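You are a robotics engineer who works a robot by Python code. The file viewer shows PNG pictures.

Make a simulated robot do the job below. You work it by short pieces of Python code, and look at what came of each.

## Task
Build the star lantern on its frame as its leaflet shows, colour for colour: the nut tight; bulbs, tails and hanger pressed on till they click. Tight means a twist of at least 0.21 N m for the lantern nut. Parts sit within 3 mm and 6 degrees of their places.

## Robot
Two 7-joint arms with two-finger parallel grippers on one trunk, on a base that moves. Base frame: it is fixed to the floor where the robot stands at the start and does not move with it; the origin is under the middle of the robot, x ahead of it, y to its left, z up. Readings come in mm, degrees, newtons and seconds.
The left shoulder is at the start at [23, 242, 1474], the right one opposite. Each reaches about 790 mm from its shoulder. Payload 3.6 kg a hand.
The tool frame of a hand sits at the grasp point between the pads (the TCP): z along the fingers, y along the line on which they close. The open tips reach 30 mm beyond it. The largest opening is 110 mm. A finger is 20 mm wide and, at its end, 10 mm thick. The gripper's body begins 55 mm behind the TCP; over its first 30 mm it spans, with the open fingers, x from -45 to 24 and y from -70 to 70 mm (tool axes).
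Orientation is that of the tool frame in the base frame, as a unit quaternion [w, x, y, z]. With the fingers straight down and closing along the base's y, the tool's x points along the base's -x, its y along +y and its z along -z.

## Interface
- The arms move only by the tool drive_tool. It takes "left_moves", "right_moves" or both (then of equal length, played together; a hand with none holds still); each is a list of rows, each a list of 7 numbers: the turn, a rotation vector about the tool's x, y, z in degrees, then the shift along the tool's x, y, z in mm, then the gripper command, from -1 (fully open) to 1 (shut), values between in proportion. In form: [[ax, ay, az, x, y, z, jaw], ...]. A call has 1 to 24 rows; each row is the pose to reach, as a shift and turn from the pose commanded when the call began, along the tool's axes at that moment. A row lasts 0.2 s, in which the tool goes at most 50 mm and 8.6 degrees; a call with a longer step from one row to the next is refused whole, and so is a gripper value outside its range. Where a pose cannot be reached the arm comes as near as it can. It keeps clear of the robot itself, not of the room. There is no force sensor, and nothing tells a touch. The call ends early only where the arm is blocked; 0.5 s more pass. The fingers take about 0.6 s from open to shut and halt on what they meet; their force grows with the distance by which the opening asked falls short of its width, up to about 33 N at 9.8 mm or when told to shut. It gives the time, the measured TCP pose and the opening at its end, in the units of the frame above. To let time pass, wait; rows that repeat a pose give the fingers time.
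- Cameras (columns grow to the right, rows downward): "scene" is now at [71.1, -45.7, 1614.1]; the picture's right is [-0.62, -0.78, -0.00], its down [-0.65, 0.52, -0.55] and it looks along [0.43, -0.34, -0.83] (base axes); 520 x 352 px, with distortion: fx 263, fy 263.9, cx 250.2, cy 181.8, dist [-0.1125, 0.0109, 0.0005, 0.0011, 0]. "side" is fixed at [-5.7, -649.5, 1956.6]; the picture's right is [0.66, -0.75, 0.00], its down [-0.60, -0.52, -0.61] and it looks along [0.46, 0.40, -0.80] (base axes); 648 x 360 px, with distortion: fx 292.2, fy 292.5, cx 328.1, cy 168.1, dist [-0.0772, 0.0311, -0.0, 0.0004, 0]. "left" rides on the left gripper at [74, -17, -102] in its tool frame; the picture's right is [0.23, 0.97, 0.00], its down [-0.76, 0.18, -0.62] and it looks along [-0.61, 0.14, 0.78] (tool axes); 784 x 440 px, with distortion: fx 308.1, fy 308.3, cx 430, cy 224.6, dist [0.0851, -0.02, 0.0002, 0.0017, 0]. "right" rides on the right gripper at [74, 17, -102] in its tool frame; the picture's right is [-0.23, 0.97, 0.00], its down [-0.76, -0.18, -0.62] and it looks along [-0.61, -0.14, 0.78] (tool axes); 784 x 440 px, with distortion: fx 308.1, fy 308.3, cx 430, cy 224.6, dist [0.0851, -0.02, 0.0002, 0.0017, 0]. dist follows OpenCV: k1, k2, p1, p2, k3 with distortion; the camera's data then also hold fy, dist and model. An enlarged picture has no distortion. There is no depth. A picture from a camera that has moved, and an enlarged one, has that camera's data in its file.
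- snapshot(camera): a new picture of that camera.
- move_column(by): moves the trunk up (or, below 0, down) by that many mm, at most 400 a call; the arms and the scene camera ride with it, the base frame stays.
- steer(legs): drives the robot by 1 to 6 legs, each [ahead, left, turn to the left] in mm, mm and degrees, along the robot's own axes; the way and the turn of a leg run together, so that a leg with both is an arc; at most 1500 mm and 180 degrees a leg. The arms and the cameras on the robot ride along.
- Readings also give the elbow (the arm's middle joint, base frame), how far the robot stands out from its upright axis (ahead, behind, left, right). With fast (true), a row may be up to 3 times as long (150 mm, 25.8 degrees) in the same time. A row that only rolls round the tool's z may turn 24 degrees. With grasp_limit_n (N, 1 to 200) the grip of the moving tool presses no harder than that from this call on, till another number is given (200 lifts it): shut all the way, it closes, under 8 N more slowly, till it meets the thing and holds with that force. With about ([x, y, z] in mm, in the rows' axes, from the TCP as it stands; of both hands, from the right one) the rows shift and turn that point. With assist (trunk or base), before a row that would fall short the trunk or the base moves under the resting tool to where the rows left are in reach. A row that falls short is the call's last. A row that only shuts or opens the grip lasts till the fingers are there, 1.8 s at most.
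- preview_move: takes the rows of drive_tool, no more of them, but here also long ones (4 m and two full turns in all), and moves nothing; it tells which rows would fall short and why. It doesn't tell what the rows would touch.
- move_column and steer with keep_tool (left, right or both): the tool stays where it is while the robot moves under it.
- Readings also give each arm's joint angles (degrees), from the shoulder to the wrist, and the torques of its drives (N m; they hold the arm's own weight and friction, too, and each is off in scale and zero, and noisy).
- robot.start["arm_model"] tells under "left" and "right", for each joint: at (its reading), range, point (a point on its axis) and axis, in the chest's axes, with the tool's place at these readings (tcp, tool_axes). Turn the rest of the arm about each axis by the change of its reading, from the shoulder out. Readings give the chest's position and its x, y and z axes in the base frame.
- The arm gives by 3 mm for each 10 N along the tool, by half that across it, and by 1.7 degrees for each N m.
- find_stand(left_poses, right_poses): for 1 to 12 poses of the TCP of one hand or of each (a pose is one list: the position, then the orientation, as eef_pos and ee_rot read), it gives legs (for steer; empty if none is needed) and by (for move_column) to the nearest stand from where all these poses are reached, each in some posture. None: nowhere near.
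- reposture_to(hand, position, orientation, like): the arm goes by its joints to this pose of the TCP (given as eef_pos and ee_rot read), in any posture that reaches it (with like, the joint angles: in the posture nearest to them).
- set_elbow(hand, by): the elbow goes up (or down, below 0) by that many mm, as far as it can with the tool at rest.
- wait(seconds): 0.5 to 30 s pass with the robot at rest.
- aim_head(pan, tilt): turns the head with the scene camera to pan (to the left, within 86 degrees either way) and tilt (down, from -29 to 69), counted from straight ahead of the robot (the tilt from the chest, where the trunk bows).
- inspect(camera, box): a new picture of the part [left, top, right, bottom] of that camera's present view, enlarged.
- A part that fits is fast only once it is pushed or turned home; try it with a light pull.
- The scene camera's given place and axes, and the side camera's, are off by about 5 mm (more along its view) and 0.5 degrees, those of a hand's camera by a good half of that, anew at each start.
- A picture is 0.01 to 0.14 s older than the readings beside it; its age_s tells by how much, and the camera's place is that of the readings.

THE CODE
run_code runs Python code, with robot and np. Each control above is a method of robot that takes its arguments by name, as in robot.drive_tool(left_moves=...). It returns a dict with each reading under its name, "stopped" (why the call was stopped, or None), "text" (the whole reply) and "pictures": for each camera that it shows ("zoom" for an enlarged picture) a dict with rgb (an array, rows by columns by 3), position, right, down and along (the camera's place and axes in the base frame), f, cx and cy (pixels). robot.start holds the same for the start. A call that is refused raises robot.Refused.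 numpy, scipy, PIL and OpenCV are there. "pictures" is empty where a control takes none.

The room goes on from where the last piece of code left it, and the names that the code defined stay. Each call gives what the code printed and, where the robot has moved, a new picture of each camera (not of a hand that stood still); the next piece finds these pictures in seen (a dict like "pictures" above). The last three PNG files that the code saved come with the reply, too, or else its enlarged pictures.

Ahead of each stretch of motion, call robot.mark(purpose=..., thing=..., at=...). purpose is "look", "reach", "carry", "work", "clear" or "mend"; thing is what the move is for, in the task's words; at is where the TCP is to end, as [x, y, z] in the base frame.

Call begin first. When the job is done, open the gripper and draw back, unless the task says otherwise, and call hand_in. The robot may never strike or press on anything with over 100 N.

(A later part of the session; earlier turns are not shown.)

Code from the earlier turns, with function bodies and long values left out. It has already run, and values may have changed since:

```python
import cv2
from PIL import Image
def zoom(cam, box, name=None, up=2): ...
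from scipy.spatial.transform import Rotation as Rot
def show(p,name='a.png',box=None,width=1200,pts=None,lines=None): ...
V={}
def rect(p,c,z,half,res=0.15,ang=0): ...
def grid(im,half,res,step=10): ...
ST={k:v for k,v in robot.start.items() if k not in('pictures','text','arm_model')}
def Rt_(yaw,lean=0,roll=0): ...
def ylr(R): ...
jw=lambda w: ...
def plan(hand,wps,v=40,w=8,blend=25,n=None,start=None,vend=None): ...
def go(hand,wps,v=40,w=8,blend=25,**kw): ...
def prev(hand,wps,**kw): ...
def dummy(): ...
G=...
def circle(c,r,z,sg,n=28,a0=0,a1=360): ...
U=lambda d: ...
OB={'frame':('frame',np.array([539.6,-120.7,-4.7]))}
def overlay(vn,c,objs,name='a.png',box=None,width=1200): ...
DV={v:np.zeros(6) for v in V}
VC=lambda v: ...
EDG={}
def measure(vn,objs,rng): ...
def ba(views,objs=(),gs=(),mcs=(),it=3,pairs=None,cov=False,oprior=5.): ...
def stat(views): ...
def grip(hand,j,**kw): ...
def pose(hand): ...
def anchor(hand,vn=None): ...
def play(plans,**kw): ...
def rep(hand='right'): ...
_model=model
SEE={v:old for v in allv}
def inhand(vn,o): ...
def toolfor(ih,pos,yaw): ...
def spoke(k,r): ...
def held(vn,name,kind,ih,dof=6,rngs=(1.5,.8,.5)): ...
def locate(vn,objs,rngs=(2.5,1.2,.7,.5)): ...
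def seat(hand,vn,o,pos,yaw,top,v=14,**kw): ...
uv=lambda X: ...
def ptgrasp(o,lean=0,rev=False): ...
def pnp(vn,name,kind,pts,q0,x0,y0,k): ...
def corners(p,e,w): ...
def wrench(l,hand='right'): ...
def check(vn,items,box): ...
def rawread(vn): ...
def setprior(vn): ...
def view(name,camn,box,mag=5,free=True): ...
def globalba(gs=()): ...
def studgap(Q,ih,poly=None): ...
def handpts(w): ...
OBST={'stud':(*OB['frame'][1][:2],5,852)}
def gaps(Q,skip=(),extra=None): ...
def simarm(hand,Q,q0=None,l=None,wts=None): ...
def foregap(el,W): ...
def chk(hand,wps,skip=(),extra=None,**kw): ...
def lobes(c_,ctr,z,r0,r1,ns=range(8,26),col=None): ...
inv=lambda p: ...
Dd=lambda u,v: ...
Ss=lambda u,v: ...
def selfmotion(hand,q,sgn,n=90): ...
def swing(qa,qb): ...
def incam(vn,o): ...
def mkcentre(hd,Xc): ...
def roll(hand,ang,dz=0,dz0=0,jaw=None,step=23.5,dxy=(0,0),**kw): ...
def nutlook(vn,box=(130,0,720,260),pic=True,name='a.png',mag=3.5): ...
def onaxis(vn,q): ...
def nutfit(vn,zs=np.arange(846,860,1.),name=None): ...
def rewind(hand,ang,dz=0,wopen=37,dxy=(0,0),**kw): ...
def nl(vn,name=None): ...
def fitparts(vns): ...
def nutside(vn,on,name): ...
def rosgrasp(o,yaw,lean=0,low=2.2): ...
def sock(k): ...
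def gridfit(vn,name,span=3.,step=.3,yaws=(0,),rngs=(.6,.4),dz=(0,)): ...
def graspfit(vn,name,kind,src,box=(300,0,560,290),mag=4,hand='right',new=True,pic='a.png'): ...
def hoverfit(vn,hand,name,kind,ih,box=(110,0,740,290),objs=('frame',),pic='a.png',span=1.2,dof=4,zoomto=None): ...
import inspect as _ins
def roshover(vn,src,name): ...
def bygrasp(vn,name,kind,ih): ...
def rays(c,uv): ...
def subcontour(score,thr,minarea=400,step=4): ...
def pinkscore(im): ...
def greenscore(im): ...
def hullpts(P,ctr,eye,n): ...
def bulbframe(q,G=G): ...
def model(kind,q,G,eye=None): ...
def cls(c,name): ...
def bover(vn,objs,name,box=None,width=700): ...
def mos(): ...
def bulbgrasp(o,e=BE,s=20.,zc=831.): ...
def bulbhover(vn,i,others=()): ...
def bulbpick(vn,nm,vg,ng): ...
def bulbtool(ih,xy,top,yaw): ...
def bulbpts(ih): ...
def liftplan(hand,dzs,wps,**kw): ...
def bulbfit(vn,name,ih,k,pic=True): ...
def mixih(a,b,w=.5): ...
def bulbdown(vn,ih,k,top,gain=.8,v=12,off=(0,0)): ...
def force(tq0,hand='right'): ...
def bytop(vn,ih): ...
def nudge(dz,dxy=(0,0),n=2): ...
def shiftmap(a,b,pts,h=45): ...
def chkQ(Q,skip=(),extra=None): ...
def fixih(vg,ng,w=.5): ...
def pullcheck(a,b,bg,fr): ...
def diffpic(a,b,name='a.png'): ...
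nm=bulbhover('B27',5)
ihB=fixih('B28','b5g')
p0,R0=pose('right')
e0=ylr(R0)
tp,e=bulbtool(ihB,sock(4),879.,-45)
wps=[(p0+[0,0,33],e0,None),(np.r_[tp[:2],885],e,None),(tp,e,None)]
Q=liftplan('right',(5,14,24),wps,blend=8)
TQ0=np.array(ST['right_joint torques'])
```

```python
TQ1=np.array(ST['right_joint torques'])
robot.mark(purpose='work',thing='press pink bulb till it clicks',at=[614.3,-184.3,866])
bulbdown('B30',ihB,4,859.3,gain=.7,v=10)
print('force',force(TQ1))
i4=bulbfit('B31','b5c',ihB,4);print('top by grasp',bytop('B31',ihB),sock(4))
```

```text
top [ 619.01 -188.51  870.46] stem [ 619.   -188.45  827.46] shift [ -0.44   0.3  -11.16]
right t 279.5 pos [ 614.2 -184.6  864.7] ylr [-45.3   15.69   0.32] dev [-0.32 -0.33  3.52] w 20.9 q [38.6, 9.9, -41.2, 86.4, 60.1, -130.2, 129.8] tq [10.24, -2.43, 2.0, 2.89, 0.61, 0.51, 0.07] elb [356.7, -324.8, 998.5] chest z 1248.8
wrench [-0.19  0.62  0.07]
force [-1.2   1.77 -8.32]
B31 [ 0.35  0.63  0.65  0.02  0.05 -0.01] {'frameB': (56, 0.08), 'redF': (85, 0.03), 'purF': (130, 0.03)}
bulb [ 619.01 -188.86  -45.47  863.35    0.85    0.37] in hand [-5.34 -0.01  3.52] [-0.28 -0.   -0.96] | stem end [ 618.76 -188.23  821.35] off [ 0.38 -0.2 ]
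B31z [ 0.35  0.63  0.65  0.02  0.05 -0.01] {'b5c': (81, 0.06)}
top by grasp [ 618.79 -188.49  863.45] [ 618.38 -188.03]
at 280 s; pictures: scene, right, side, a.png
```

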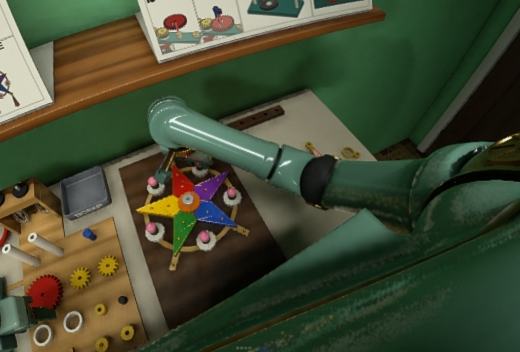

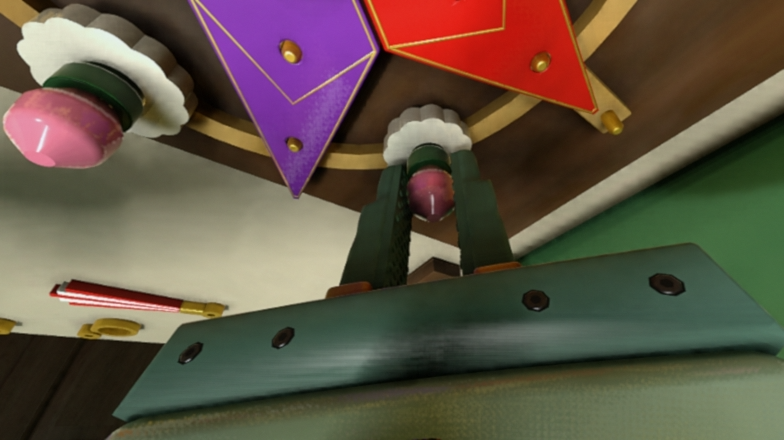

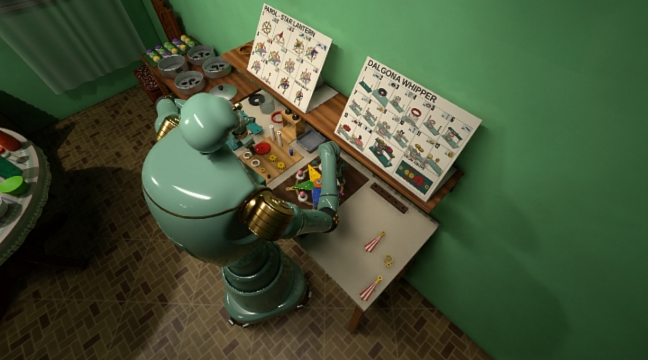

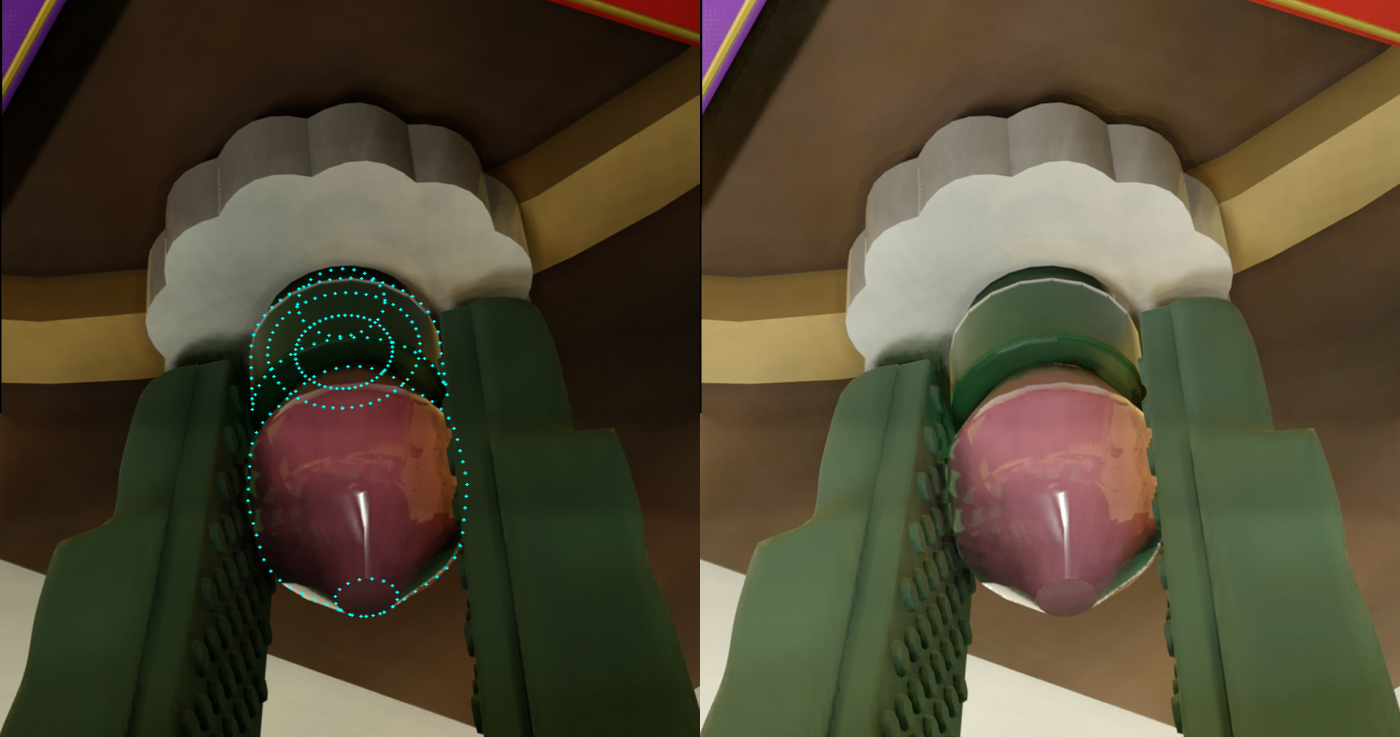

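```python
robot.mark(purpose='work',thing='light pull on pink bulb',at=[614.3,-184.3,868])
nudge(7.0);rep('right');print('force',force(TQ1),wrench(ST,'right')[0])
i5=bulbfit('B32','b5d',ihB,4,pic=False);print('top by grasp',bytop('B32',ihB))
pullcheck('B31','B32',[(434,259),(503,249)],[(428,112),(290,52),(540,62),(612,122)]);diffpic('B31','B32')
```

```text
right t 280.4 pos [ 613.8 -184.4  866.2] ylr [-45.11  15.41   0.05] dev [-0.72 -0.13 -1.98] w 20.9 q [38.6, 9.7, -40.7, 86.8, 60.8, -131.4, 130.2] tq [15.46, -1.8, 4.5, 5.52, -0.31, -0.25, 0.08] elb [356.1, -327.5, 997.6] chest z 1246.0
force [-1.48 -0.53  3.55] [ 0.21 -0.27  0.08]
B32 [ 0.65 -0.33 -1.46  0.18  0.03 -0.1 ] {'frameB': (52, 0.16), 'redF': (85, 0.06), 'purF': (129, 0.05)}
bulb [ 619.09 -189.12  -45.55  863.36    0.96    0.51] in hand [-5.51 -0.17  3.9 ] [-0.28 -0.01 -0.96] | stem end [ 618.86 -188.36  821.37] off [ 0.48 -0.33]
B32z [ 0.65 -0.33 -1.46  0.18  0.03 -0.1 ] {'b5d': (77, 0.06)}
top by grasp [ 618.8  -188.44  863.78]
room [[-1.7000000476837158, -5.300000190734863], [-1.7999999523162842, -6.199999809265137]]
lantern [[0.6000000238418579, 0.5], [3.0, -2.0], [-1.0, -0.30000001192092896], [0.30000001192092896, 2.700000047683716]]
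at 280 s; pictures: scene, side, a.png
```

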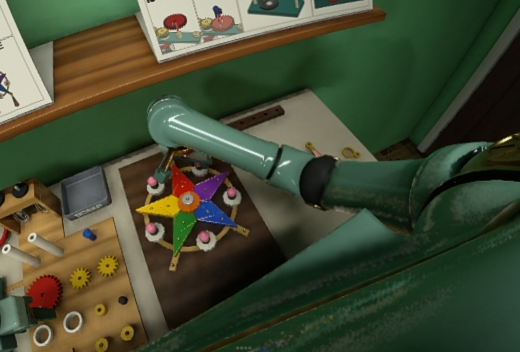

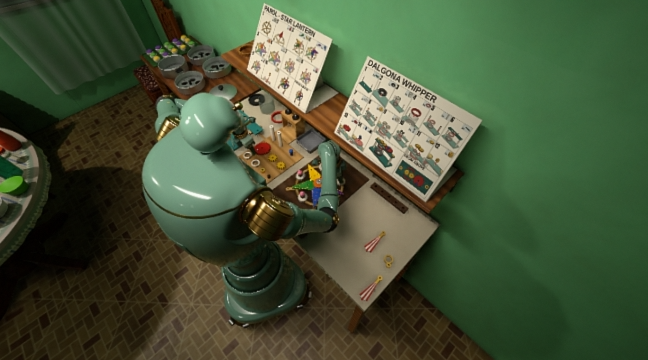

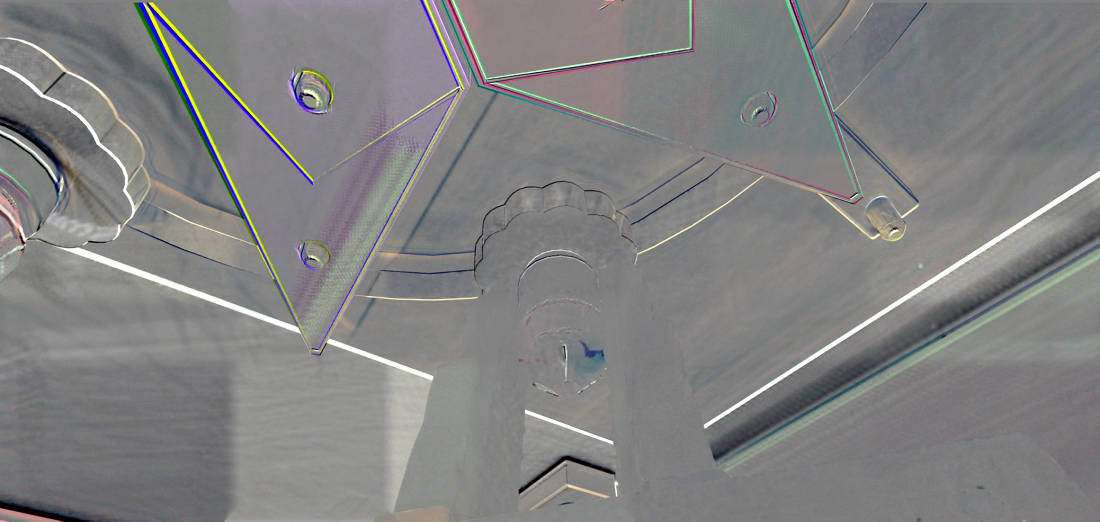

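```python
OBST['bulbS4']=(*sock(4),11.3,864)
robot.mark(purpose='clear',thing='pink bulb',at=[645,-215,884])
nudge(-2.8,n=1);grip('right',jw(40));rep('right')
SEE['St']=['t1','t2','hg'];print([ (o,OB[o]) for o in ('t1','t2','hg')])
c=VC('St');ims=[]
for o,half in (('t1',(65,30)),('t2',(65,30)),('hg',(65,30))):
    ctr=OB[o][1][:2]+([-45,0] if o!='hg' else [0,5]);im=grid(rect(c,ctr,810,half,.15),half,.15);ims.append(im);print(o,ctr)
Image.fromarray(np.hstack(ims)).save('a.png')
ims=[]
for vn in ('Rt0','Rt1','Rt2','Rt3'):
    ims.append(cv2.resize(V[vn]['rgb'],(700,500)))
Image.fromarray(np.vstack([np.hstack(ims[:2]),np.hstack(ims[2:])])).save('b.png')
src=_ins.getsource(_model);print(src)
```

```text
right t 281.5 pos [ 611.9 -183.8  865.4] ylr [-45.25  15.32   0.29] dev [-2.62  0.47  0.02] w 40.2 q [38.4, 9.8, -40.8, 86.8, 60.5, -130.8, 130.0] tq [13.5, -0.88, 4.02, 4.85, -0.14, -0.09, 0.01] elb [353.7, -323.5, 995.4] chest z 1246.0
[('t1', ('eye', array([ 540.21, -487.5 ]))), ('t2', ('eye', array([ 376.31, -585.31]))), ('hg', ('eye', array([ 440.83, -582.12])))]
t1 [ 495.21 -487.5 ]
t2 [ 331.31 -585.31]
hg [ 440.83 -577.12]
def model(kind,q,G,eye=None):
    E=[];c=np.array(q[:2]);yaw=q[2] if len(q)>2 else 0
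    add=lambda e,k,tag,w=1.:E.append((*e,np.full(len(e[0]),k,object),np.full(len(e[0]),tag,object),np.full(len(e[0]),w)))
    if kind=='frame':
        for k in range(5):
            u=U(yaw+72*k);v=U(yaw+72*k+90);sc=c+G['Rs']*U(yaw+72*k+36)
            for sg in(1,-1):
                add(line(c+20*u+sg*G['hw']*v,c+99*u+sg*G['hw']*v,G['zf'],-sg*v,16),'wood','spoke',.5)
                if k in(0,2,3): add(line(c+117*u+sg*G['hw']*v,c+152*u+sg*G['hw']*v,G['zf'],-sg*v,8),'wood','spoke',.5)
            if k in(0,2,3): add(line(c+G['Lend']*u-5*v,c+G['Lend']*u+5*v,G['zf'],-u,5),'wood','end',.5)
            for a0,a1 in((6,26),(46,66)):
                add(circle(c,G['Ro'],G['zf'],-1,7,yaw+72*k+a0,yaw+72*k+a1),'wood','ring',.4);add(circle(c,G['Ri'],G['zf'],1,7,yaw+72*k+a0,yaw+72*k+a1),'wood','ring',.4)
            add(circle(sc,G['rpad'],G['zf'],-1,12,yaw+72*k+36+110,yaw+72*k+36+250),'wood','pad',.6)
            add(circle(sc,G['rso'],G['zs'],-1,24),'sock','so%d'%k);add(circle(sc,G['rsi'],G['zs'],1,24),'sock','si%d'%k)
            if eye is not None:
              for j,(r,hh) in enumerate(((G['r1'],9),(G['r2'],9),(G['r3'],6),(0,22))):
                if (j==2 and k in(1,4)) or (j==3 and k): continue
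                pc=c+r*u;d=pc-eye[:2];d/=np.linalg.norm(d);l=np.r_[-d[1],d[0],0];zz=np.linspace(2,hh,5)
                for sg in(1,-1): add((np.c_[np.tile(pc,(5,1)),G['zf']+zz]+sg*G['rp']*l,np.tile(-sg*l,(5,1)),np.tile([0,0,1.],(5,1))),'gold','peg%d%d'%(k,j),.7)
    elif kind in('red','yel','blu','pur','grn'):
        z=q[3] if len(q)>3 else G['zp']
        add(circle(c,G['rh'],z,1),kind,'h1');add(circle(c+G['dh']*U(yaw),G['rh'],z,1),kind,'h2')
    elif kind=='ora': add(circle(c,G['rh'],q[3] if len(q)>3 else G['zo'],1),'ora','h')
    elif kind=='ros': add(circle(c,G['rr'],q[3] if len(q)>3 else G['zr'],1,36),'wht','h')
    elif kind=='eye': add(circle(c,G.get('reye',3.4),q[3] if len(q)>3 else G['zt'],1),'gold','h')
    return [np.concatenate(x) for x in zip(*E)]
at 282 s; pictures: scene, right, side, a.png, b.png
```

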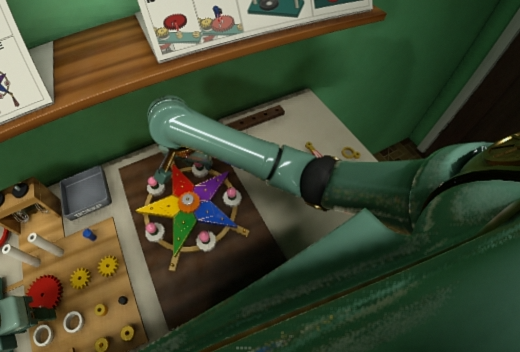

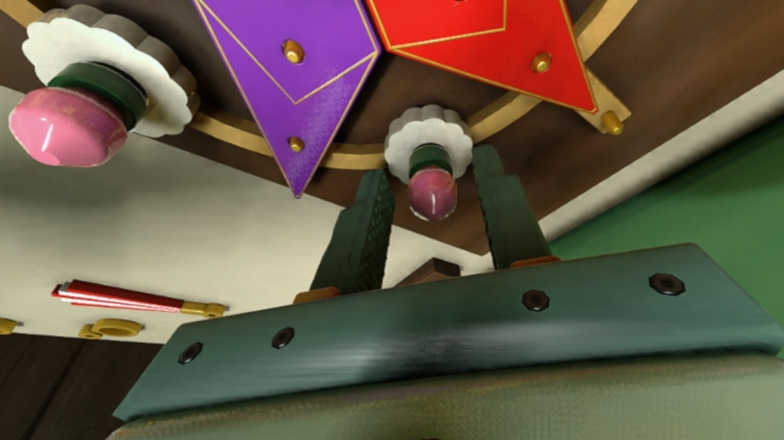

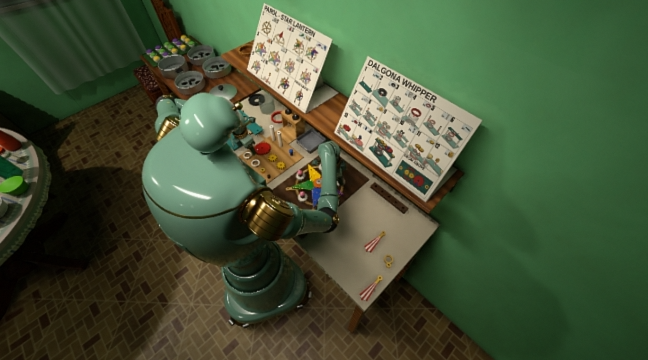

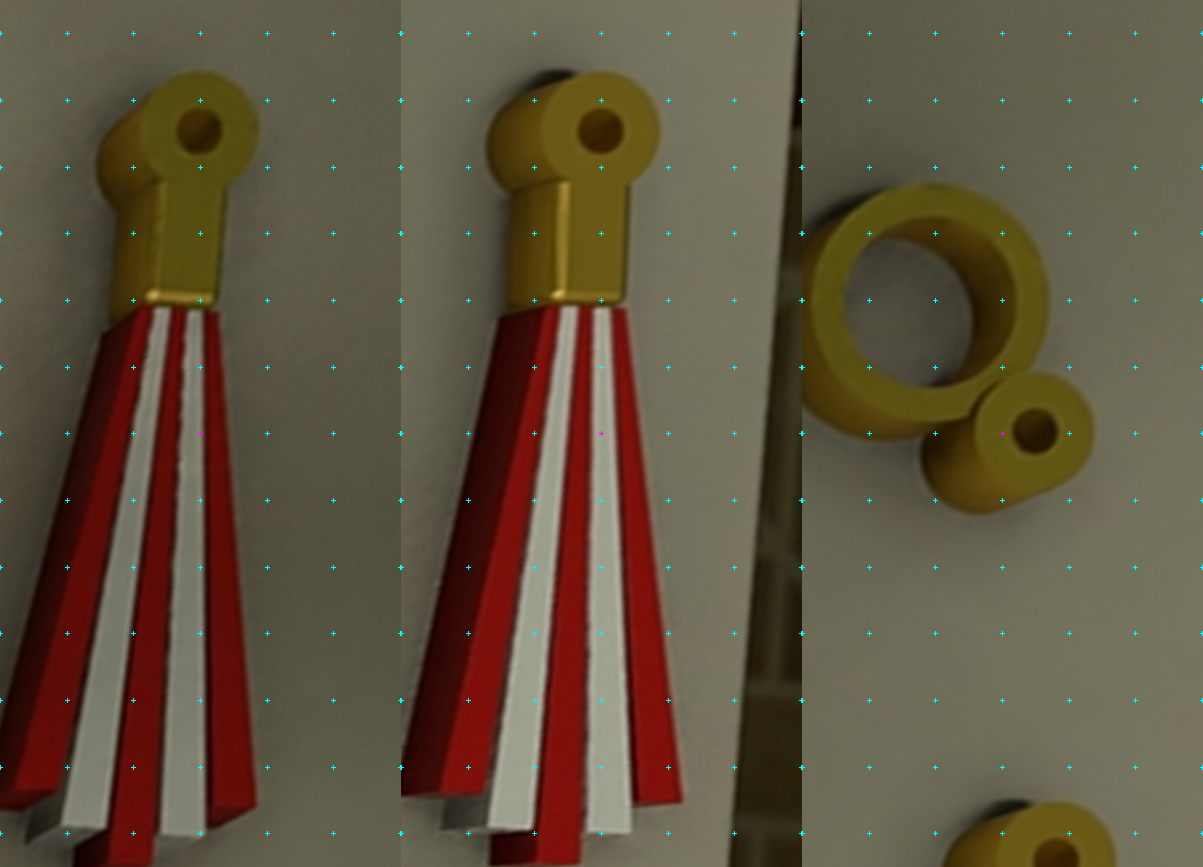

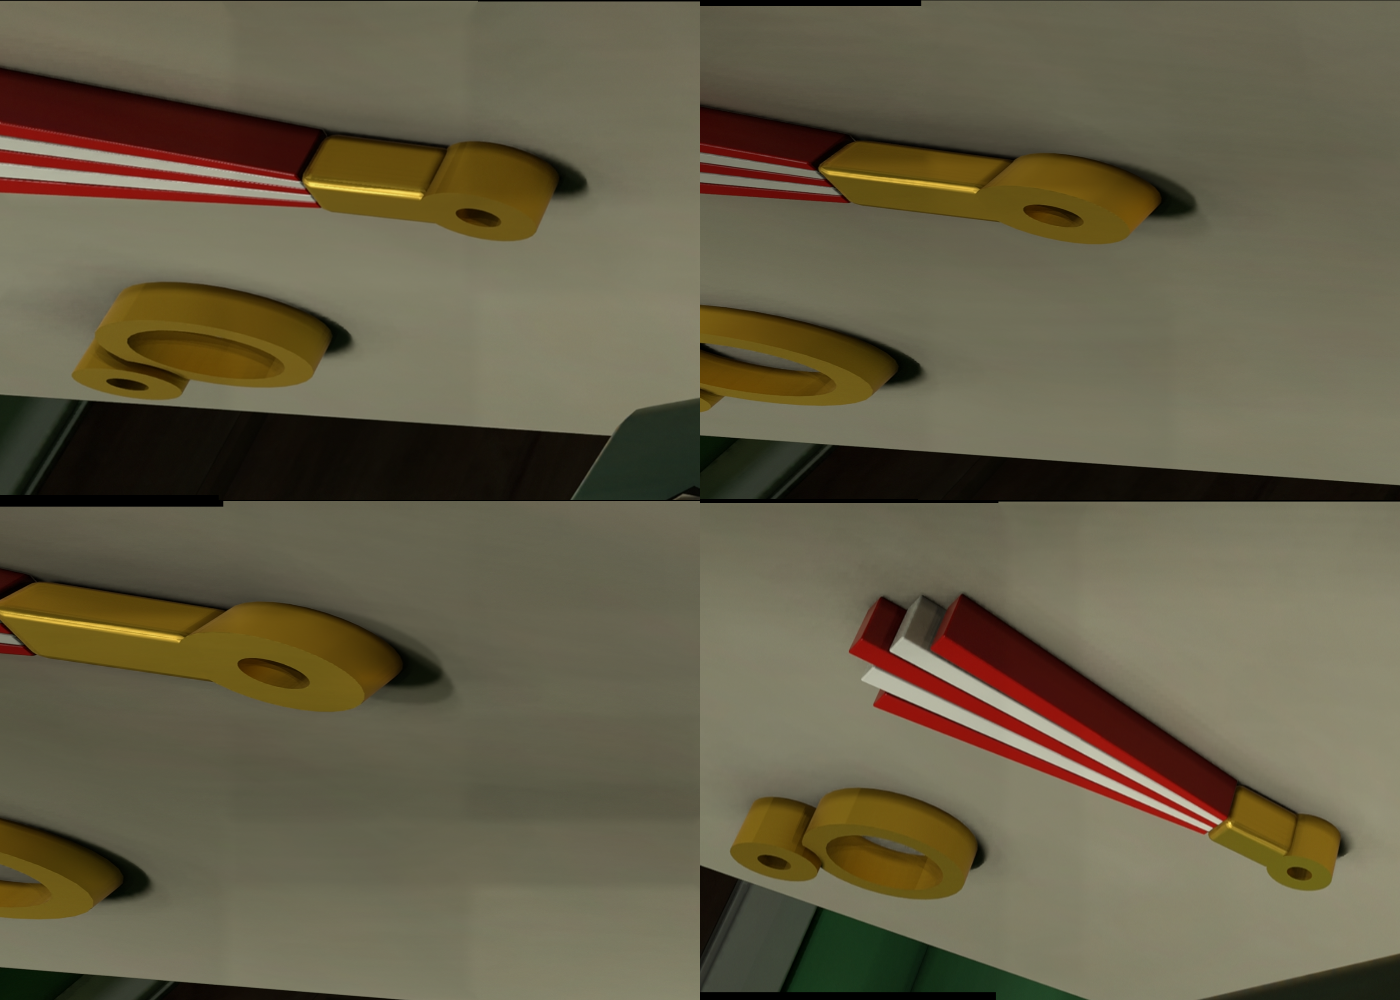

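```python
print([k for k in V if V[k]['cam']!='right' and V[k]['cam']!='left'])
p=zoom('side',[245,0,340,115]);show(p,'a.png',width=900)
import glob;print(sorted(glob.glob('*.png')))
```

```text
['S0', 'D0', 'S1', 'D1', 'S2', 'S3', 'S4', 'D2', 'S5', 'S6', 'S7', 'S8', 'S9', 'D3', 'S10', 'Sb0', 'Sw', 'Dw', 'St', 'Dt']
['a.png', 'b.png', 'c.png', 'z.png']
at 282 s; pictures: a.png
```

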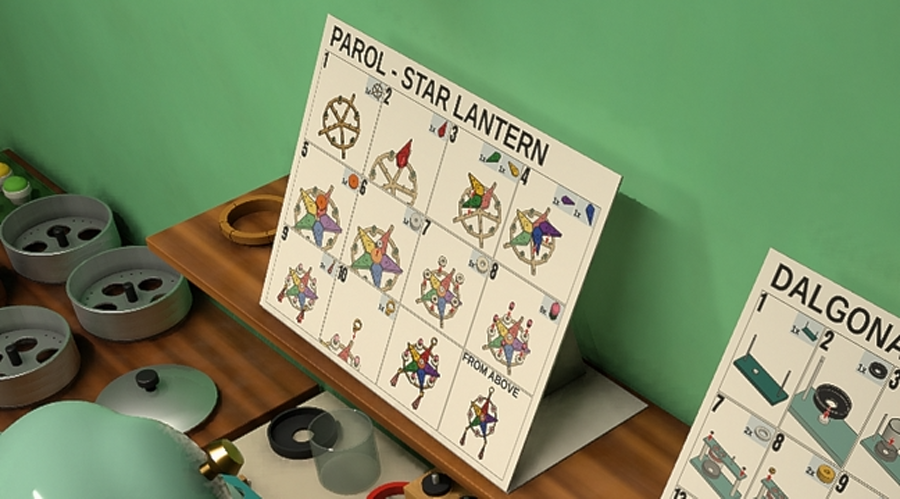

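```python
k=900/p['rgb'].shape[1];src=(np.float32([[328,14],[621,177],[508,493],[261,303]])+.5)/k-.5
Hh=cv2.getPerspectiveTransform(src,np.float32([[0,0],[1600,0],[1600,1250],[0,1250]]))
fl=cv2.warpPerspective(p['rgb'],Hh,(1600,1250),flags=cv2.INTER_LANCZOS4);show(fl,'a.png',box=[0,850,1600,1250],width=1600)
def imgs():
    out=[]
    for n,v in list(globals().items()):
        if isinstance(v,dict) and 'rgb' in v: out.append((n,v['rgb'].shape,np.round(v.get('position',[0]),0).tolist(),np.round(v.get('along',[0]),2).tolist()))
        elif isinstance(v,np.ndarray) and v.ndim==3 and v.dtype==np.uint8: out.append((n,v.shape))
    return out
for o_ in imgs(): print(o_)
```

```text
('p', (359, 648, 3), [-6.0, -650.0, 1957.0], [0.46, 0.4, -0.8])
('LF', (353, 520, 3), [104.0, 22.0, 1650.0], [0.82, 0.21, -0.53])
('L0a', (443, 784, 3), [273.0, -19.0, 1246.0], [0.61, 0.14, -0.78])
('L0b', (443, 784, 3), [273.0, -19.0, 1246.0], [0.61, 0.14, -0.78])
('R0a', (443, 784, 3), [96.0, -661.0, 1183.0], [0.61, -0.14, -0.78])
('S1a', (353, 520, 3), [74.0, -38.0, 1612.0], [0.45, -0.28, -0.85])
('S1b', (353, 520, 3), [74.0, -38.0, 1612.0], [0.45, -0.28, -0.85])
('D1a', (359, 648, 3), [-6.0, -650.0, 1957.0], [0.46, 0.4, -0.8])
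('B', (985, 2077, 3))
('Bc', (359, 648, 3), [-6.0, -651.0, 1958.0], [0.45, 0.4, -0.8])
('T', (1452, 2755, 3), [74.0, 17.0, -102.0], [-0.61, -0.14, 0.78])
('c', (535, 805, 3), [227.0, -90.0, 1381.0], [0.44, -0.28, -0.85])
('g', (1272, 1136, 3))
('im', (867, 401, 3))
('sn', (440, 784, 3), [418.0, 12.0, 944.0], [0.76, -0.28, -0.59])
('c0', (985, 2077, 3), [418.0, 12.0, 944.0], [0.76, -0.27, -0.59])
('A', (985, 2077, 3))
('fl', (1250, 1600, 3))
at 282 s; pictures: a.png
```

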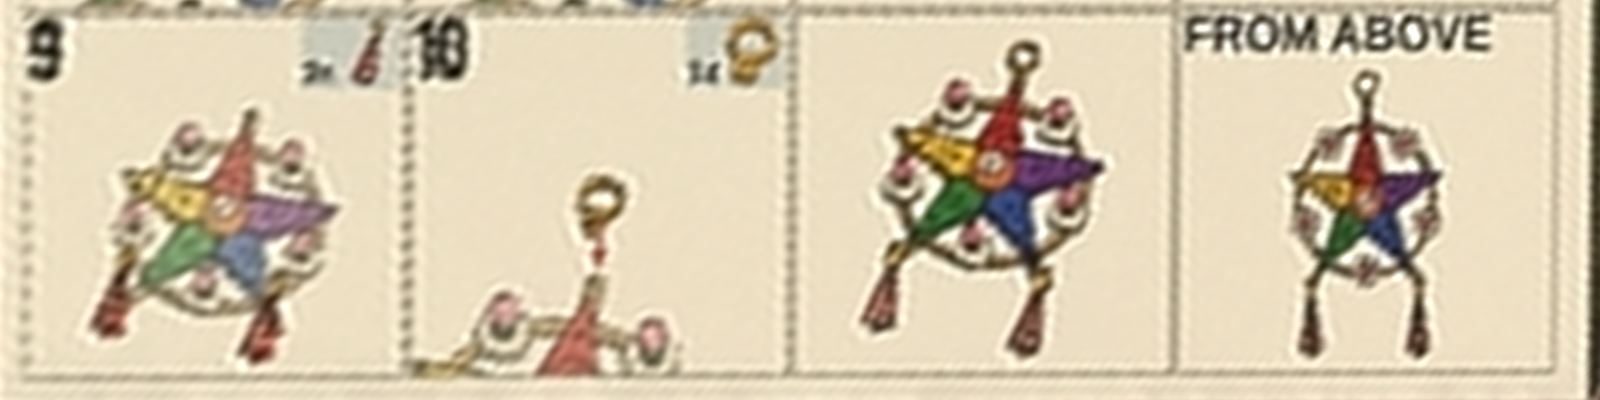

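```python
G.update(Re=9.,zrb=-.5,ta0=1.2,ta1=3.5,tb0=3.5,tb1=10.3,tc0=5.9,tc1=17.5,hs=25.,hRo=18.,hRi=13.,hz=-2.)
_m7=model
def model(kind,q,G,eye=None):
    if kind not in('tail','hang'): return _m7(kind,q,G,eye)
    z=q[3] if len(q)>3 else G['zt'];tl=q[4:6] if len(q)>5 else(0,0)
    R=Rot.from_euler('ZYX',[q[2],tl[0],tl[1]],degrees=True).as_matrix();o=np.array([q[0],q[1],z]);E=[]
    add=lambda e,k,tag,w=1.:E.append((*e,np.full(len(e[0]),k,object),np.full(len(e[0]),tag,object),np.full(len(e[0]),w)))
    def ln(a,b,zz,sg,n):
        a,b=np.array(a,float),np.array(b,float);t=(b-a)/np.linalg.norm(b-a);s=np.linspace(.08,.95,n)[:,None]
        return np.c_[a+(b-a)*s,np.full(n,zz)],np.tile([-t[1]*sg,t[0]*sg,0],(n,1)),np.tile([t[0],t[1],0],(n,1))
    add(circle((0,0),G['reye'],0,1,28),'gold','h')
    if kind=='tail':
        add(circle((0,0),G['Re'],0,-1,36,48,312),'gold','eye',.8)
        for sg in(1,-1):
            add(ln((26,sg*G['ta0']),(100,sg*G['ta1']),G['zrb'],sg,14),'any','w1',.7)
            add(ln((26,sg*G['tb0']),(100,sg*G['tb1']),G['zrb'],-sg,14),'any','w2',.7)
            add(ln((26,sg*G['tc0']),(100,sg*G['tc1']),G['zrb'],-sg,14),'red','r',.5)
    else:
        add(circle((0,0),G['Re'],0,-1,40,5,355),'gold','eye',.8)
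        add(circle((G['hs'],0),G['hRo'],G['hz'],-1,40,-150,150),'gold','ro',.8);add(circle((G['hs'],0),G['hRi'],G['hz'],1,40),'gold','ri',.8)
    X,N,T,kl,tag,w=[np.concatenate(x) for x in zip(*E)];X=X@R.T+o;N=N@R.T;T=T@R.T
    if eye is not None:  # outlines against the background count more than edges between two gold faces
        w=w*np.where((((eye-X)*N).sum(1)>0)|(tag=='h')|(tag=='w1')|(tag=='w2'),1,.5)
    return [X,N,T,kl,tag,w]
OB['T1']=('tail',np.r_[OB['t1'][1],174.5]);OB['T2']=('tail',np.r_[OB['t2'][1],177.]);OB['HG']=('hang',np.r_[OB['hg'][1],36.])
TS={'St':['T1','T2','HG'],'Dt':['T1','T2','HG'],'Rt0':['T1','HG'],'Rt1':['T1','HG'],'Rt2':['T1'],'Rt3':['T1','HG'],'Rt5':['T1','HG']}
TG=['Re','zrb','ta0','ta1','tb0','tb1','tc0','tc1','hs','hRo','hRi','hz']
for it,rng in enumerate((2.,1.5,1.,.8,.6,.5,.5)):
    vs=['St'] if it<2 else list(TS)
    if it==2:
        for vn in vs[1:]:
            for r_ in (3,2,1.2): measure(vn,TS[vn],r_);ba([vn],pairs=[(vn,o) for o in TS[vn] if (vn,o) in EDG])
    for vn in vs: measure(vn,TS[vn],rng)
    prs=[(vn,o) for vn in vs for o in TS[vn] if (vn,o) in EDG]
    ba(vs if it>1 else [],['T1','T2','HG'],TG if it>0 else [],pairs=prs,it=2,oprior=1.5)
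print({k:round(float(G[k]),2) for k in TG});print([OB[b][1] for b in('T1','T2','HG')]);stat(list(TS))
overlay('St',VC('St'),TS['St'],'a.png',width=1100);overlay('Rt3',VC('Rt3'),TS['Rt3'],'b.png',width=1100)
```

```text
{'Re': 8.9, 'zrb': -1.14, 'ta0': 0.99, 'ta1': 3.61, 'tb0': 3.8, 'tb1': 10.7, 'tc0': 5.85, 'tc1': 18.26, 'hs': 24.49, 'hRo': 17.9, 'hRi': 12.88, 'hz': -2.0}
[array([ 540.36, -487.33,  174.94]), array([ 376.61, -584.93,  177.06]), array([ 441.06, -581.78,   34.81])]
St [-0.14  0.61  0.63  0.07  0.03  0.04] {'T1': (148, 0.09), 'T2': (148, 0.07), 'HG': (148, 0.07)}
Dt [-0.01 -0.02  0.01  0.02 -0.01 -0.01] {'T1': (148, 0.12), 'T2': (148, 0.09), 'HG': (145, 0.1)}
Rt0 [ 0.03 -0.   -0.13 -0.02  0.04  0.  ] {'T1': (108, 0.04), 'HG': (144, 0.03)}
Rt1 [ 0.12 -0.14 -0.25  0.01 -0.02  0.  ] {'T1': (74, 0.06), 'HG': (54, 0.03)}
Rt2 [-0.27 -0.2  -0.15  0.01 -0.02  0.01] {'T1': (63, 0.08)}
Rt3 [ 0.37  0.34  0.03  0.01 -0.05  0.01] {'T1': (139, 0.04), 'HG': (144, 0.03)}
Rt5 [-0.28 -0.14  0.47 -0.06  0.04 -0.03] {'T1': (87, 0.06), 'HG': (68, 0.04)}
at 282 s; pictures: a.png, b.png
```

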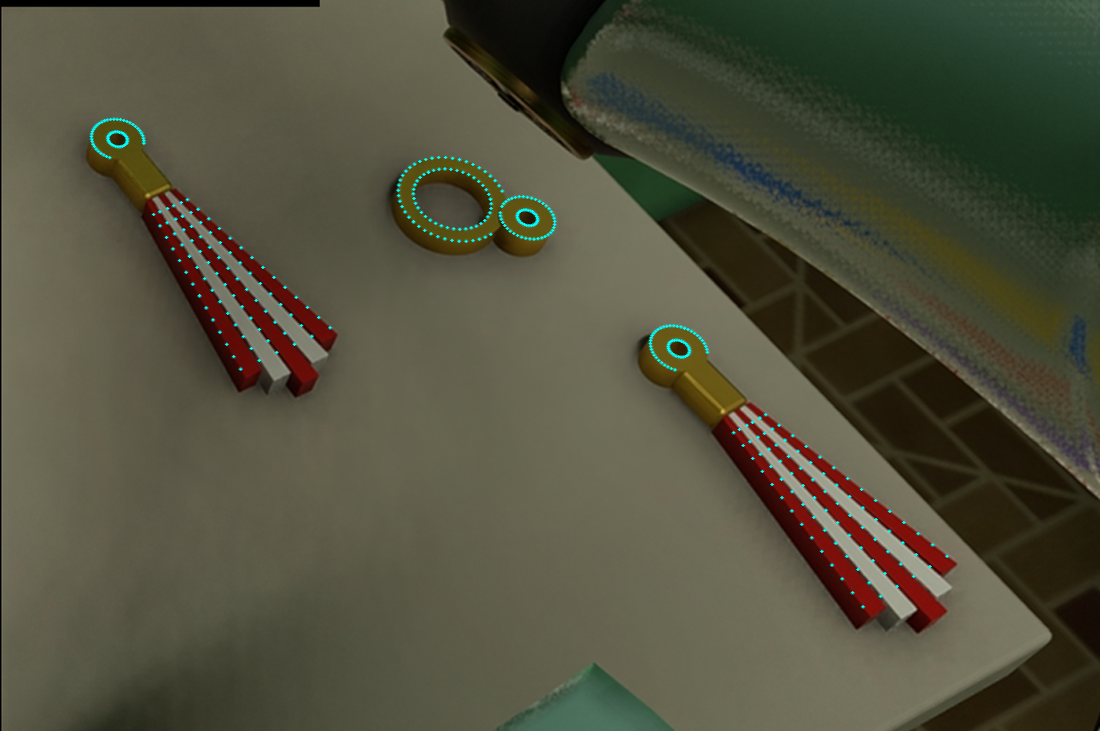

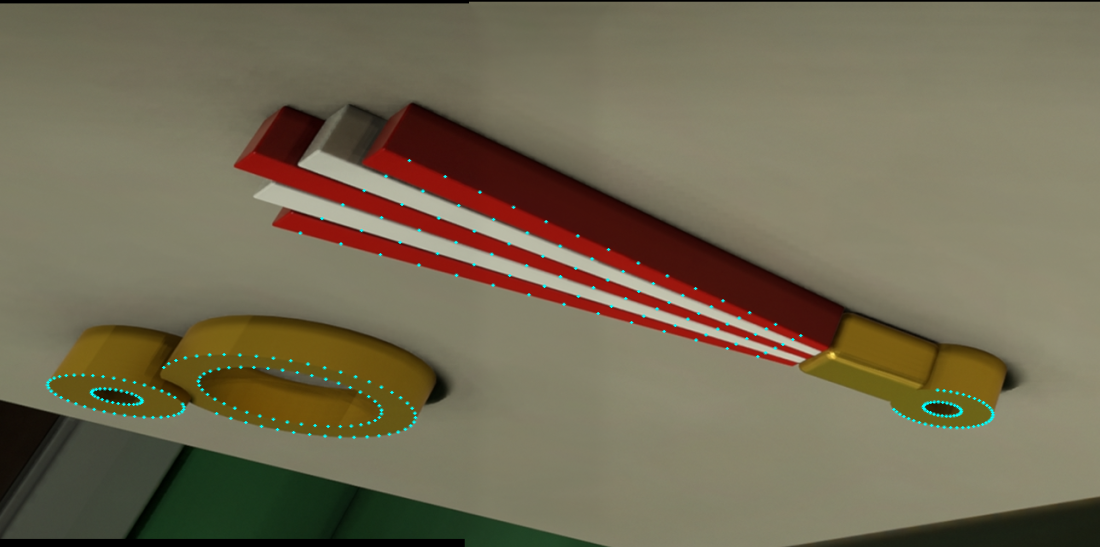

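```python
def eyegrasp(o,s):
    q=OB[o][1];yw=q[2]-180 if OB[o][0]=='tail' else q[2]
    return np.r_[q[:2]+s*U(q[2]),832.2],yw
anchor('right');p0,R0=pose('right');tg,yw=eyegrasp('T1',3.5);print(tg,yw)
Q=plan('right',[(np.r_[p0[:2]+40*U(-48),882],(-45,15,0),None)],v=20,n=3)
wps=[((610,-330,880),(-25,8,0),jw(34)),(tg+[0,0,34],(yw,0,0),None),(tg+[0,0,18],(yw,0,0),None)]
Q=np.vstack([Q,plan('right',wps,start=(Q[-1,:3],Rt_(*Q[-1,3:6])),blend=20)]);chkQ(Q,('sock4',))
Q1=Q
for k,s in ((2,-3.5),(3,-3.5),(0,-4)):
    xy=spoke(k,146)[0]+s*U(-4.85)
    w_=wps+[(np.r_[xy,885 if k==0 else 900],(-4.85,0,0),None),(np.r_[xy,843],(-4.85,0,0),None)]
    o=simarm('right',plan('right',w_));q=o[-1][0];print(k,xy,q.round(0),o[-1][1].round(0),prev('right',w_[-2:]))
dummy()
```

```text
[ 536.87 -487.02  832.2 ] -5.064083095978589
rows 13 shelf 14.2 {'bulbS4': 6.5} end q [  20.   48.  -16.   90.   87. -113.   53.] low elbow 999 margin [ 86.  34. 107.  49.  75.  33.  43.]
2 [427.31 -25.51] [  34.    5.  -66.  101.   80. -136.  128.] [ 327. -291.  975.] every row is in reach
3 [ 412.79 -196.53] [  21.   32.  -51.  123.   82. -133.  114.] [ 258. -436.  982.] every row is in reach
0 [ 682.72 -133.32] [  58.   -1.  -45.   44.   67. -106.   68.] [ 427. -263. 1071.] every row is in reach
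at 282 s; pictures: scene, side, z.png
```

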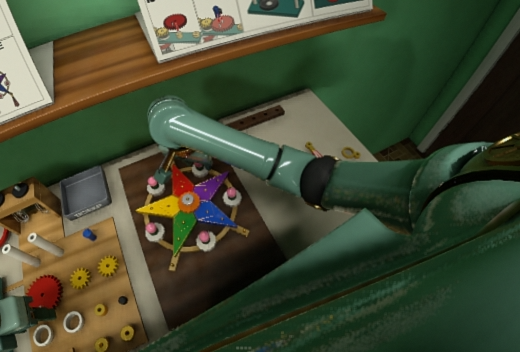

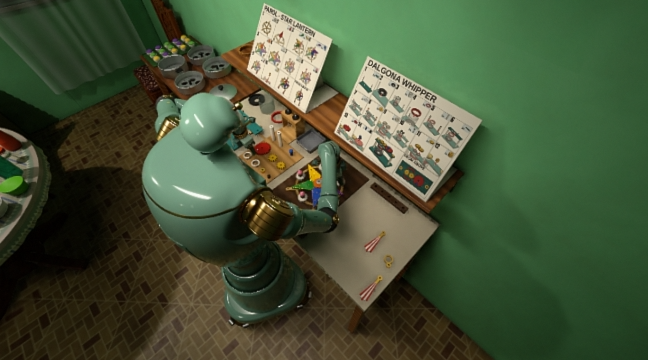

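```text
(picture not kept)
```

```python
Q=plan('right',[(np.r_[p0[:2]+42*U(-45),882],(-45,15,0),None)],v=20,n=3)
Q=np.vstack([Q,plan('right',wps,start=(Q[-1,:3],Rt_(*Q[-1,3:6])),blend=20)]);s_,g_=chkQ(Q,('sock4',));assert s_>8 and g_>5
robot.mark(purpose='reach',thing='tail',at=[float(x) for x in tg])
play({'right':Q});rep('right')
def eyehover(vn,src,nm):
    view(vn,'right',[300,0,560,260],5);OB[nm]=(OB[src][0],OB[src][1][:3].copy())
    q=gridfit(vn,nm,3.5,.25,yaws=(-1,0,1));print(q,'was',OB[src][1]);stat([vn]);overlay(vn,VC(vn),[nm],'a.png',width=700)
eyehover('E1','T1','T1h')
```

```text
rows 13 shelf 14.2 {'bulbS4': 7.2} end q [  20.   48.  -16.   90.   87. -113.   53.] low elbow 999 margin [ 86.  34. 107.  49.  75.  33.  43.]
right t 284.5 pos [ 538.9 -487.3  847.9] ylr [-5.16  0.22  0.12] dev [ 2.03 -0.28 -2.3 ] w 34.3 q [21.3, 49.2, -18.1, 89.3, 87.2, -111.2, 52.6] tq [9.77, 9.28, 6.32, 3.64, -0.03, 0.03, 0.06] elb [249.7, -523.2, 1050.1] chest z 1246.5
[ 539.42 -487.08  174.97] was [ 540.36 -487.33  174.94]
E1 [0. 0. 0. 0. 0. 0.] {'T1h': (107, 0.1)}
at 285 s; pictures: scene, right, side, a.png
```

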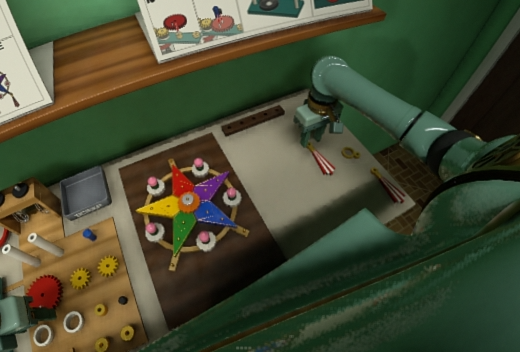

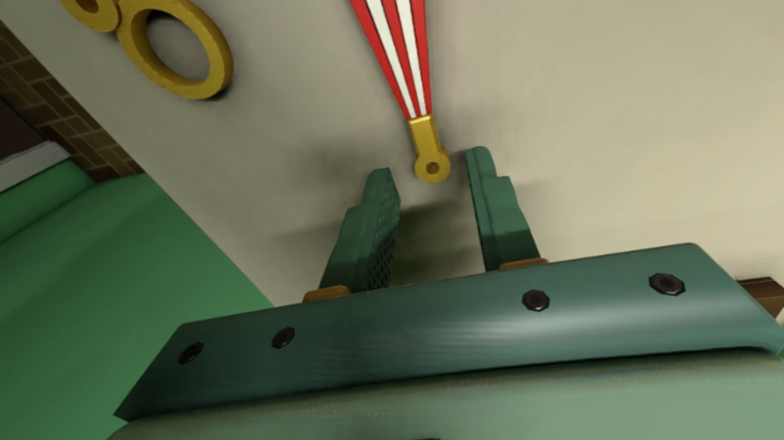

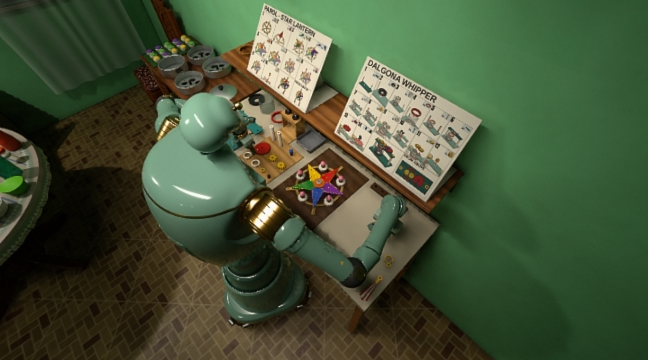

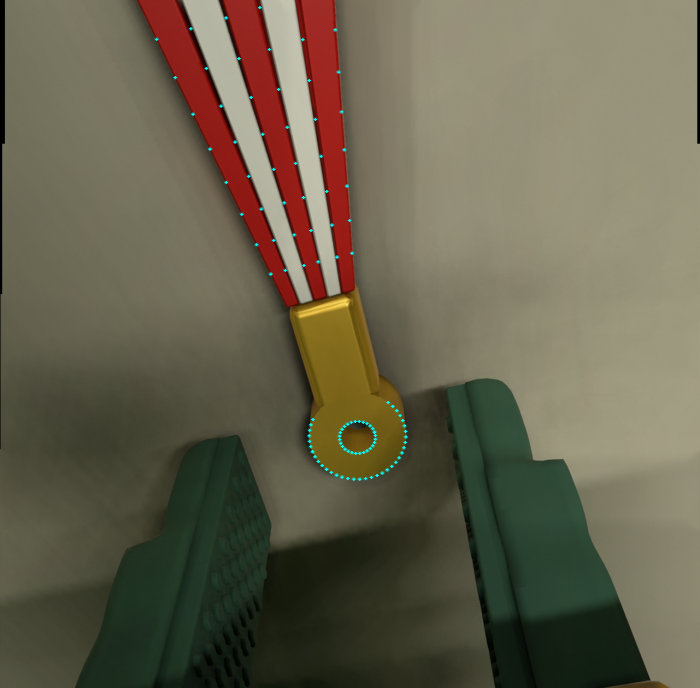

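```python
view('E1w','right',[50,0,520,230],4);locate('E1w',['T1','HG'])
anchor('right','E1w');p0,R0=pose('right');tg,yw=eyegrasp('T1',3.5);print(p0,tg)
tg[:2]=p0[:2]+(tg[:2]-p0[:2])*.9
go('right',[(np.r_[tg[:2],p0[2]-5],(yw,0,0),None),(tg,(yw,0,0),None)],v=16,blend=3)
grip('right',1,grasp_limit_n=30);rep('right')
view('E2w','right',[50,0,520,230],4);locate('E2w',['HG'])
view('E2','right',[330,0,520,220],6);DV['E2'][:]=DV['E2w']
OB['T1g']=('tail',OB['T1'][1].copy());q=gridfit('E2','T1g',2.5,.25,yaws=(-1,0,1));ihT=inhand('E2','T1g');print(q,'in hand',ihT[0]);stat(['E2']);overlay('E2',VC('E2'),['T1g'],'a.png',width=700)
```

```text
E1w [ 0.67 -0.11  0.58 -0.05  0.04  0.01] {'T1': (106, 0.12), 'HG': (109, 0.05)}
[ 539.53 -488.03  849.12] [ 536.87 -487.02  832.2 ]
right t 286.5 pos [ 536.9 -485.9  834.9] ylr [-4.7  -0.11 -0.12] dev [-0.24  1.22  2.7 ] w 16.9 q [20.6, 48.0, -18.5, 87.7, 84.6, -108.7, 50.2] tq [9.7, 9.57, 6.51, 3.58, 0.02, 0.07, 0.0] elb [253.6, -517.4, 1046.4] chest z 1246.5
E2w [ 0.59 -0.57 -0.31  0.02 -0.01  0.02] {'HG': (105, 0.04)}
[ 540.65 -486.94  175.17] in hand [-2.93 -0.05 21.99]
E2 [ 0.59 -0.57 -0.31  0.02 -0.01  0.02] {'T1g': (90, 0.15)}
at 287 s; pictures: scene, right, side, a.png
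```

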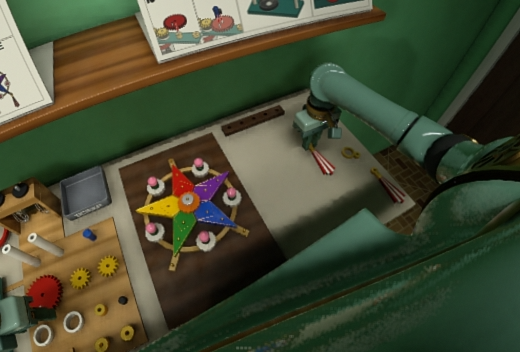

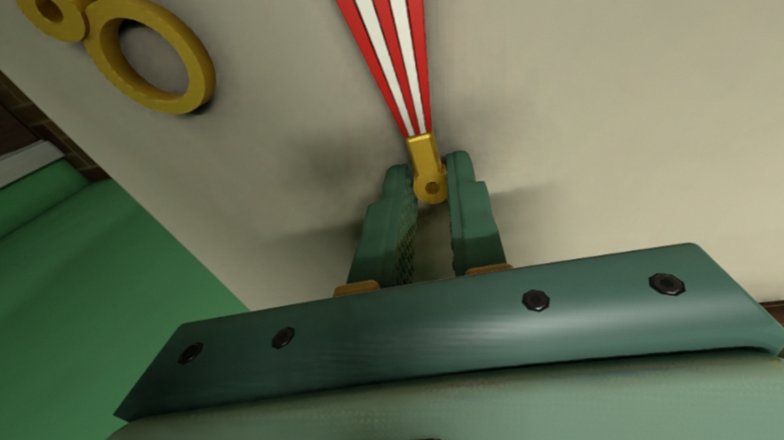

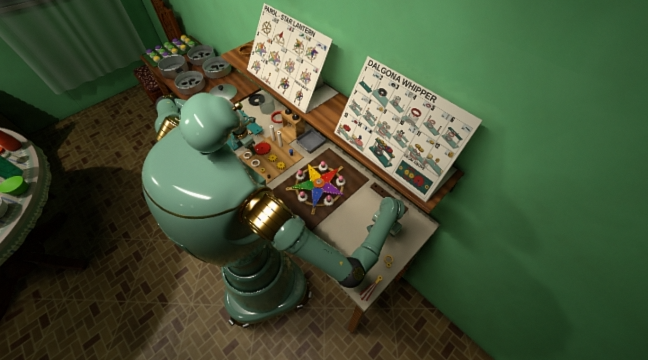

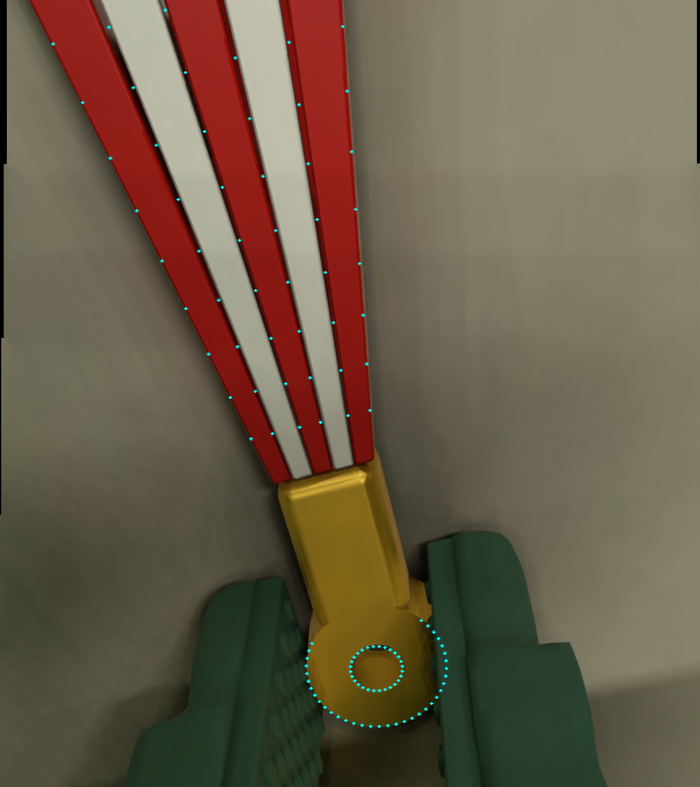

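```python
def tailpts(ih): return np.array([ih[0]+ih[1]@np.array([s,t,-10.]) for s,w_ in((-9,0),(0,9),(26,6),(50,10),(75,14),(100,18),(110,4)) for t in(-w_,0,w_)])
anchor('right','E2');p0,R0=pose('right');e0=ylr(R0)
FY=OB['frame'][1][2];PC=spoke(2,146)[0];PD=spoke(3,146)[0];PA=spoke(0,146)[0]
tp,e=toolfor(ihT,np.r_[PC,840.5],FY+180);print(tp,e,PC)
wps=[(p0+[-6,8,32],e0,None),((455,-330,900),e0,None),((412,-190,905),e,None),((415,-60,902),e,None),(tp+[0,0,22],e,None),(tp,e,None)]
Q=chk('right',wps,extra=tailpts(ihT),blend=25);dummy()
```

```text
[427.89 -25.5  862.49] [-4.67 -0.01 -0.04] [430.8  -25.81]
rows 16 every row is in reach | shelf 26.6 {'bulbS2': 7.7} | end q [  37.    5.  -67.  103.   86. -139.  133.] elbow [ 341. -293.  984.] low elbow 984 limit margin [84. 28. 77. 13. 62. 19. 26.]
at 287 s; pictures: scene, side, z.png
```

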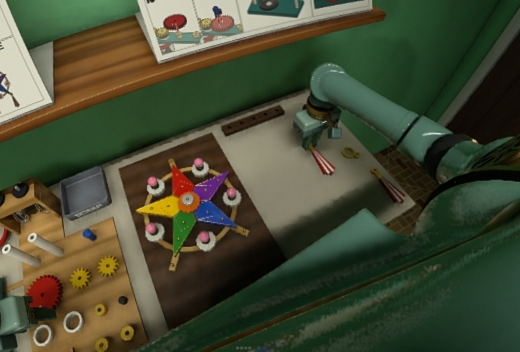

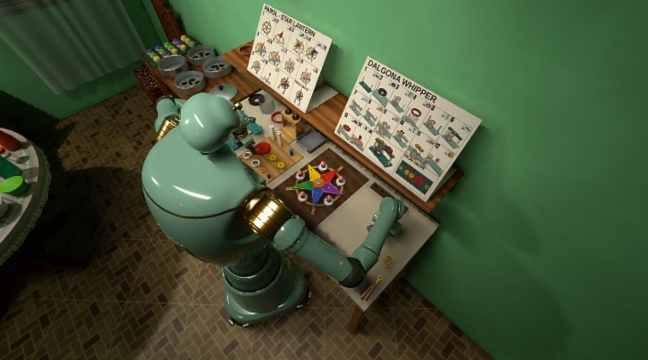

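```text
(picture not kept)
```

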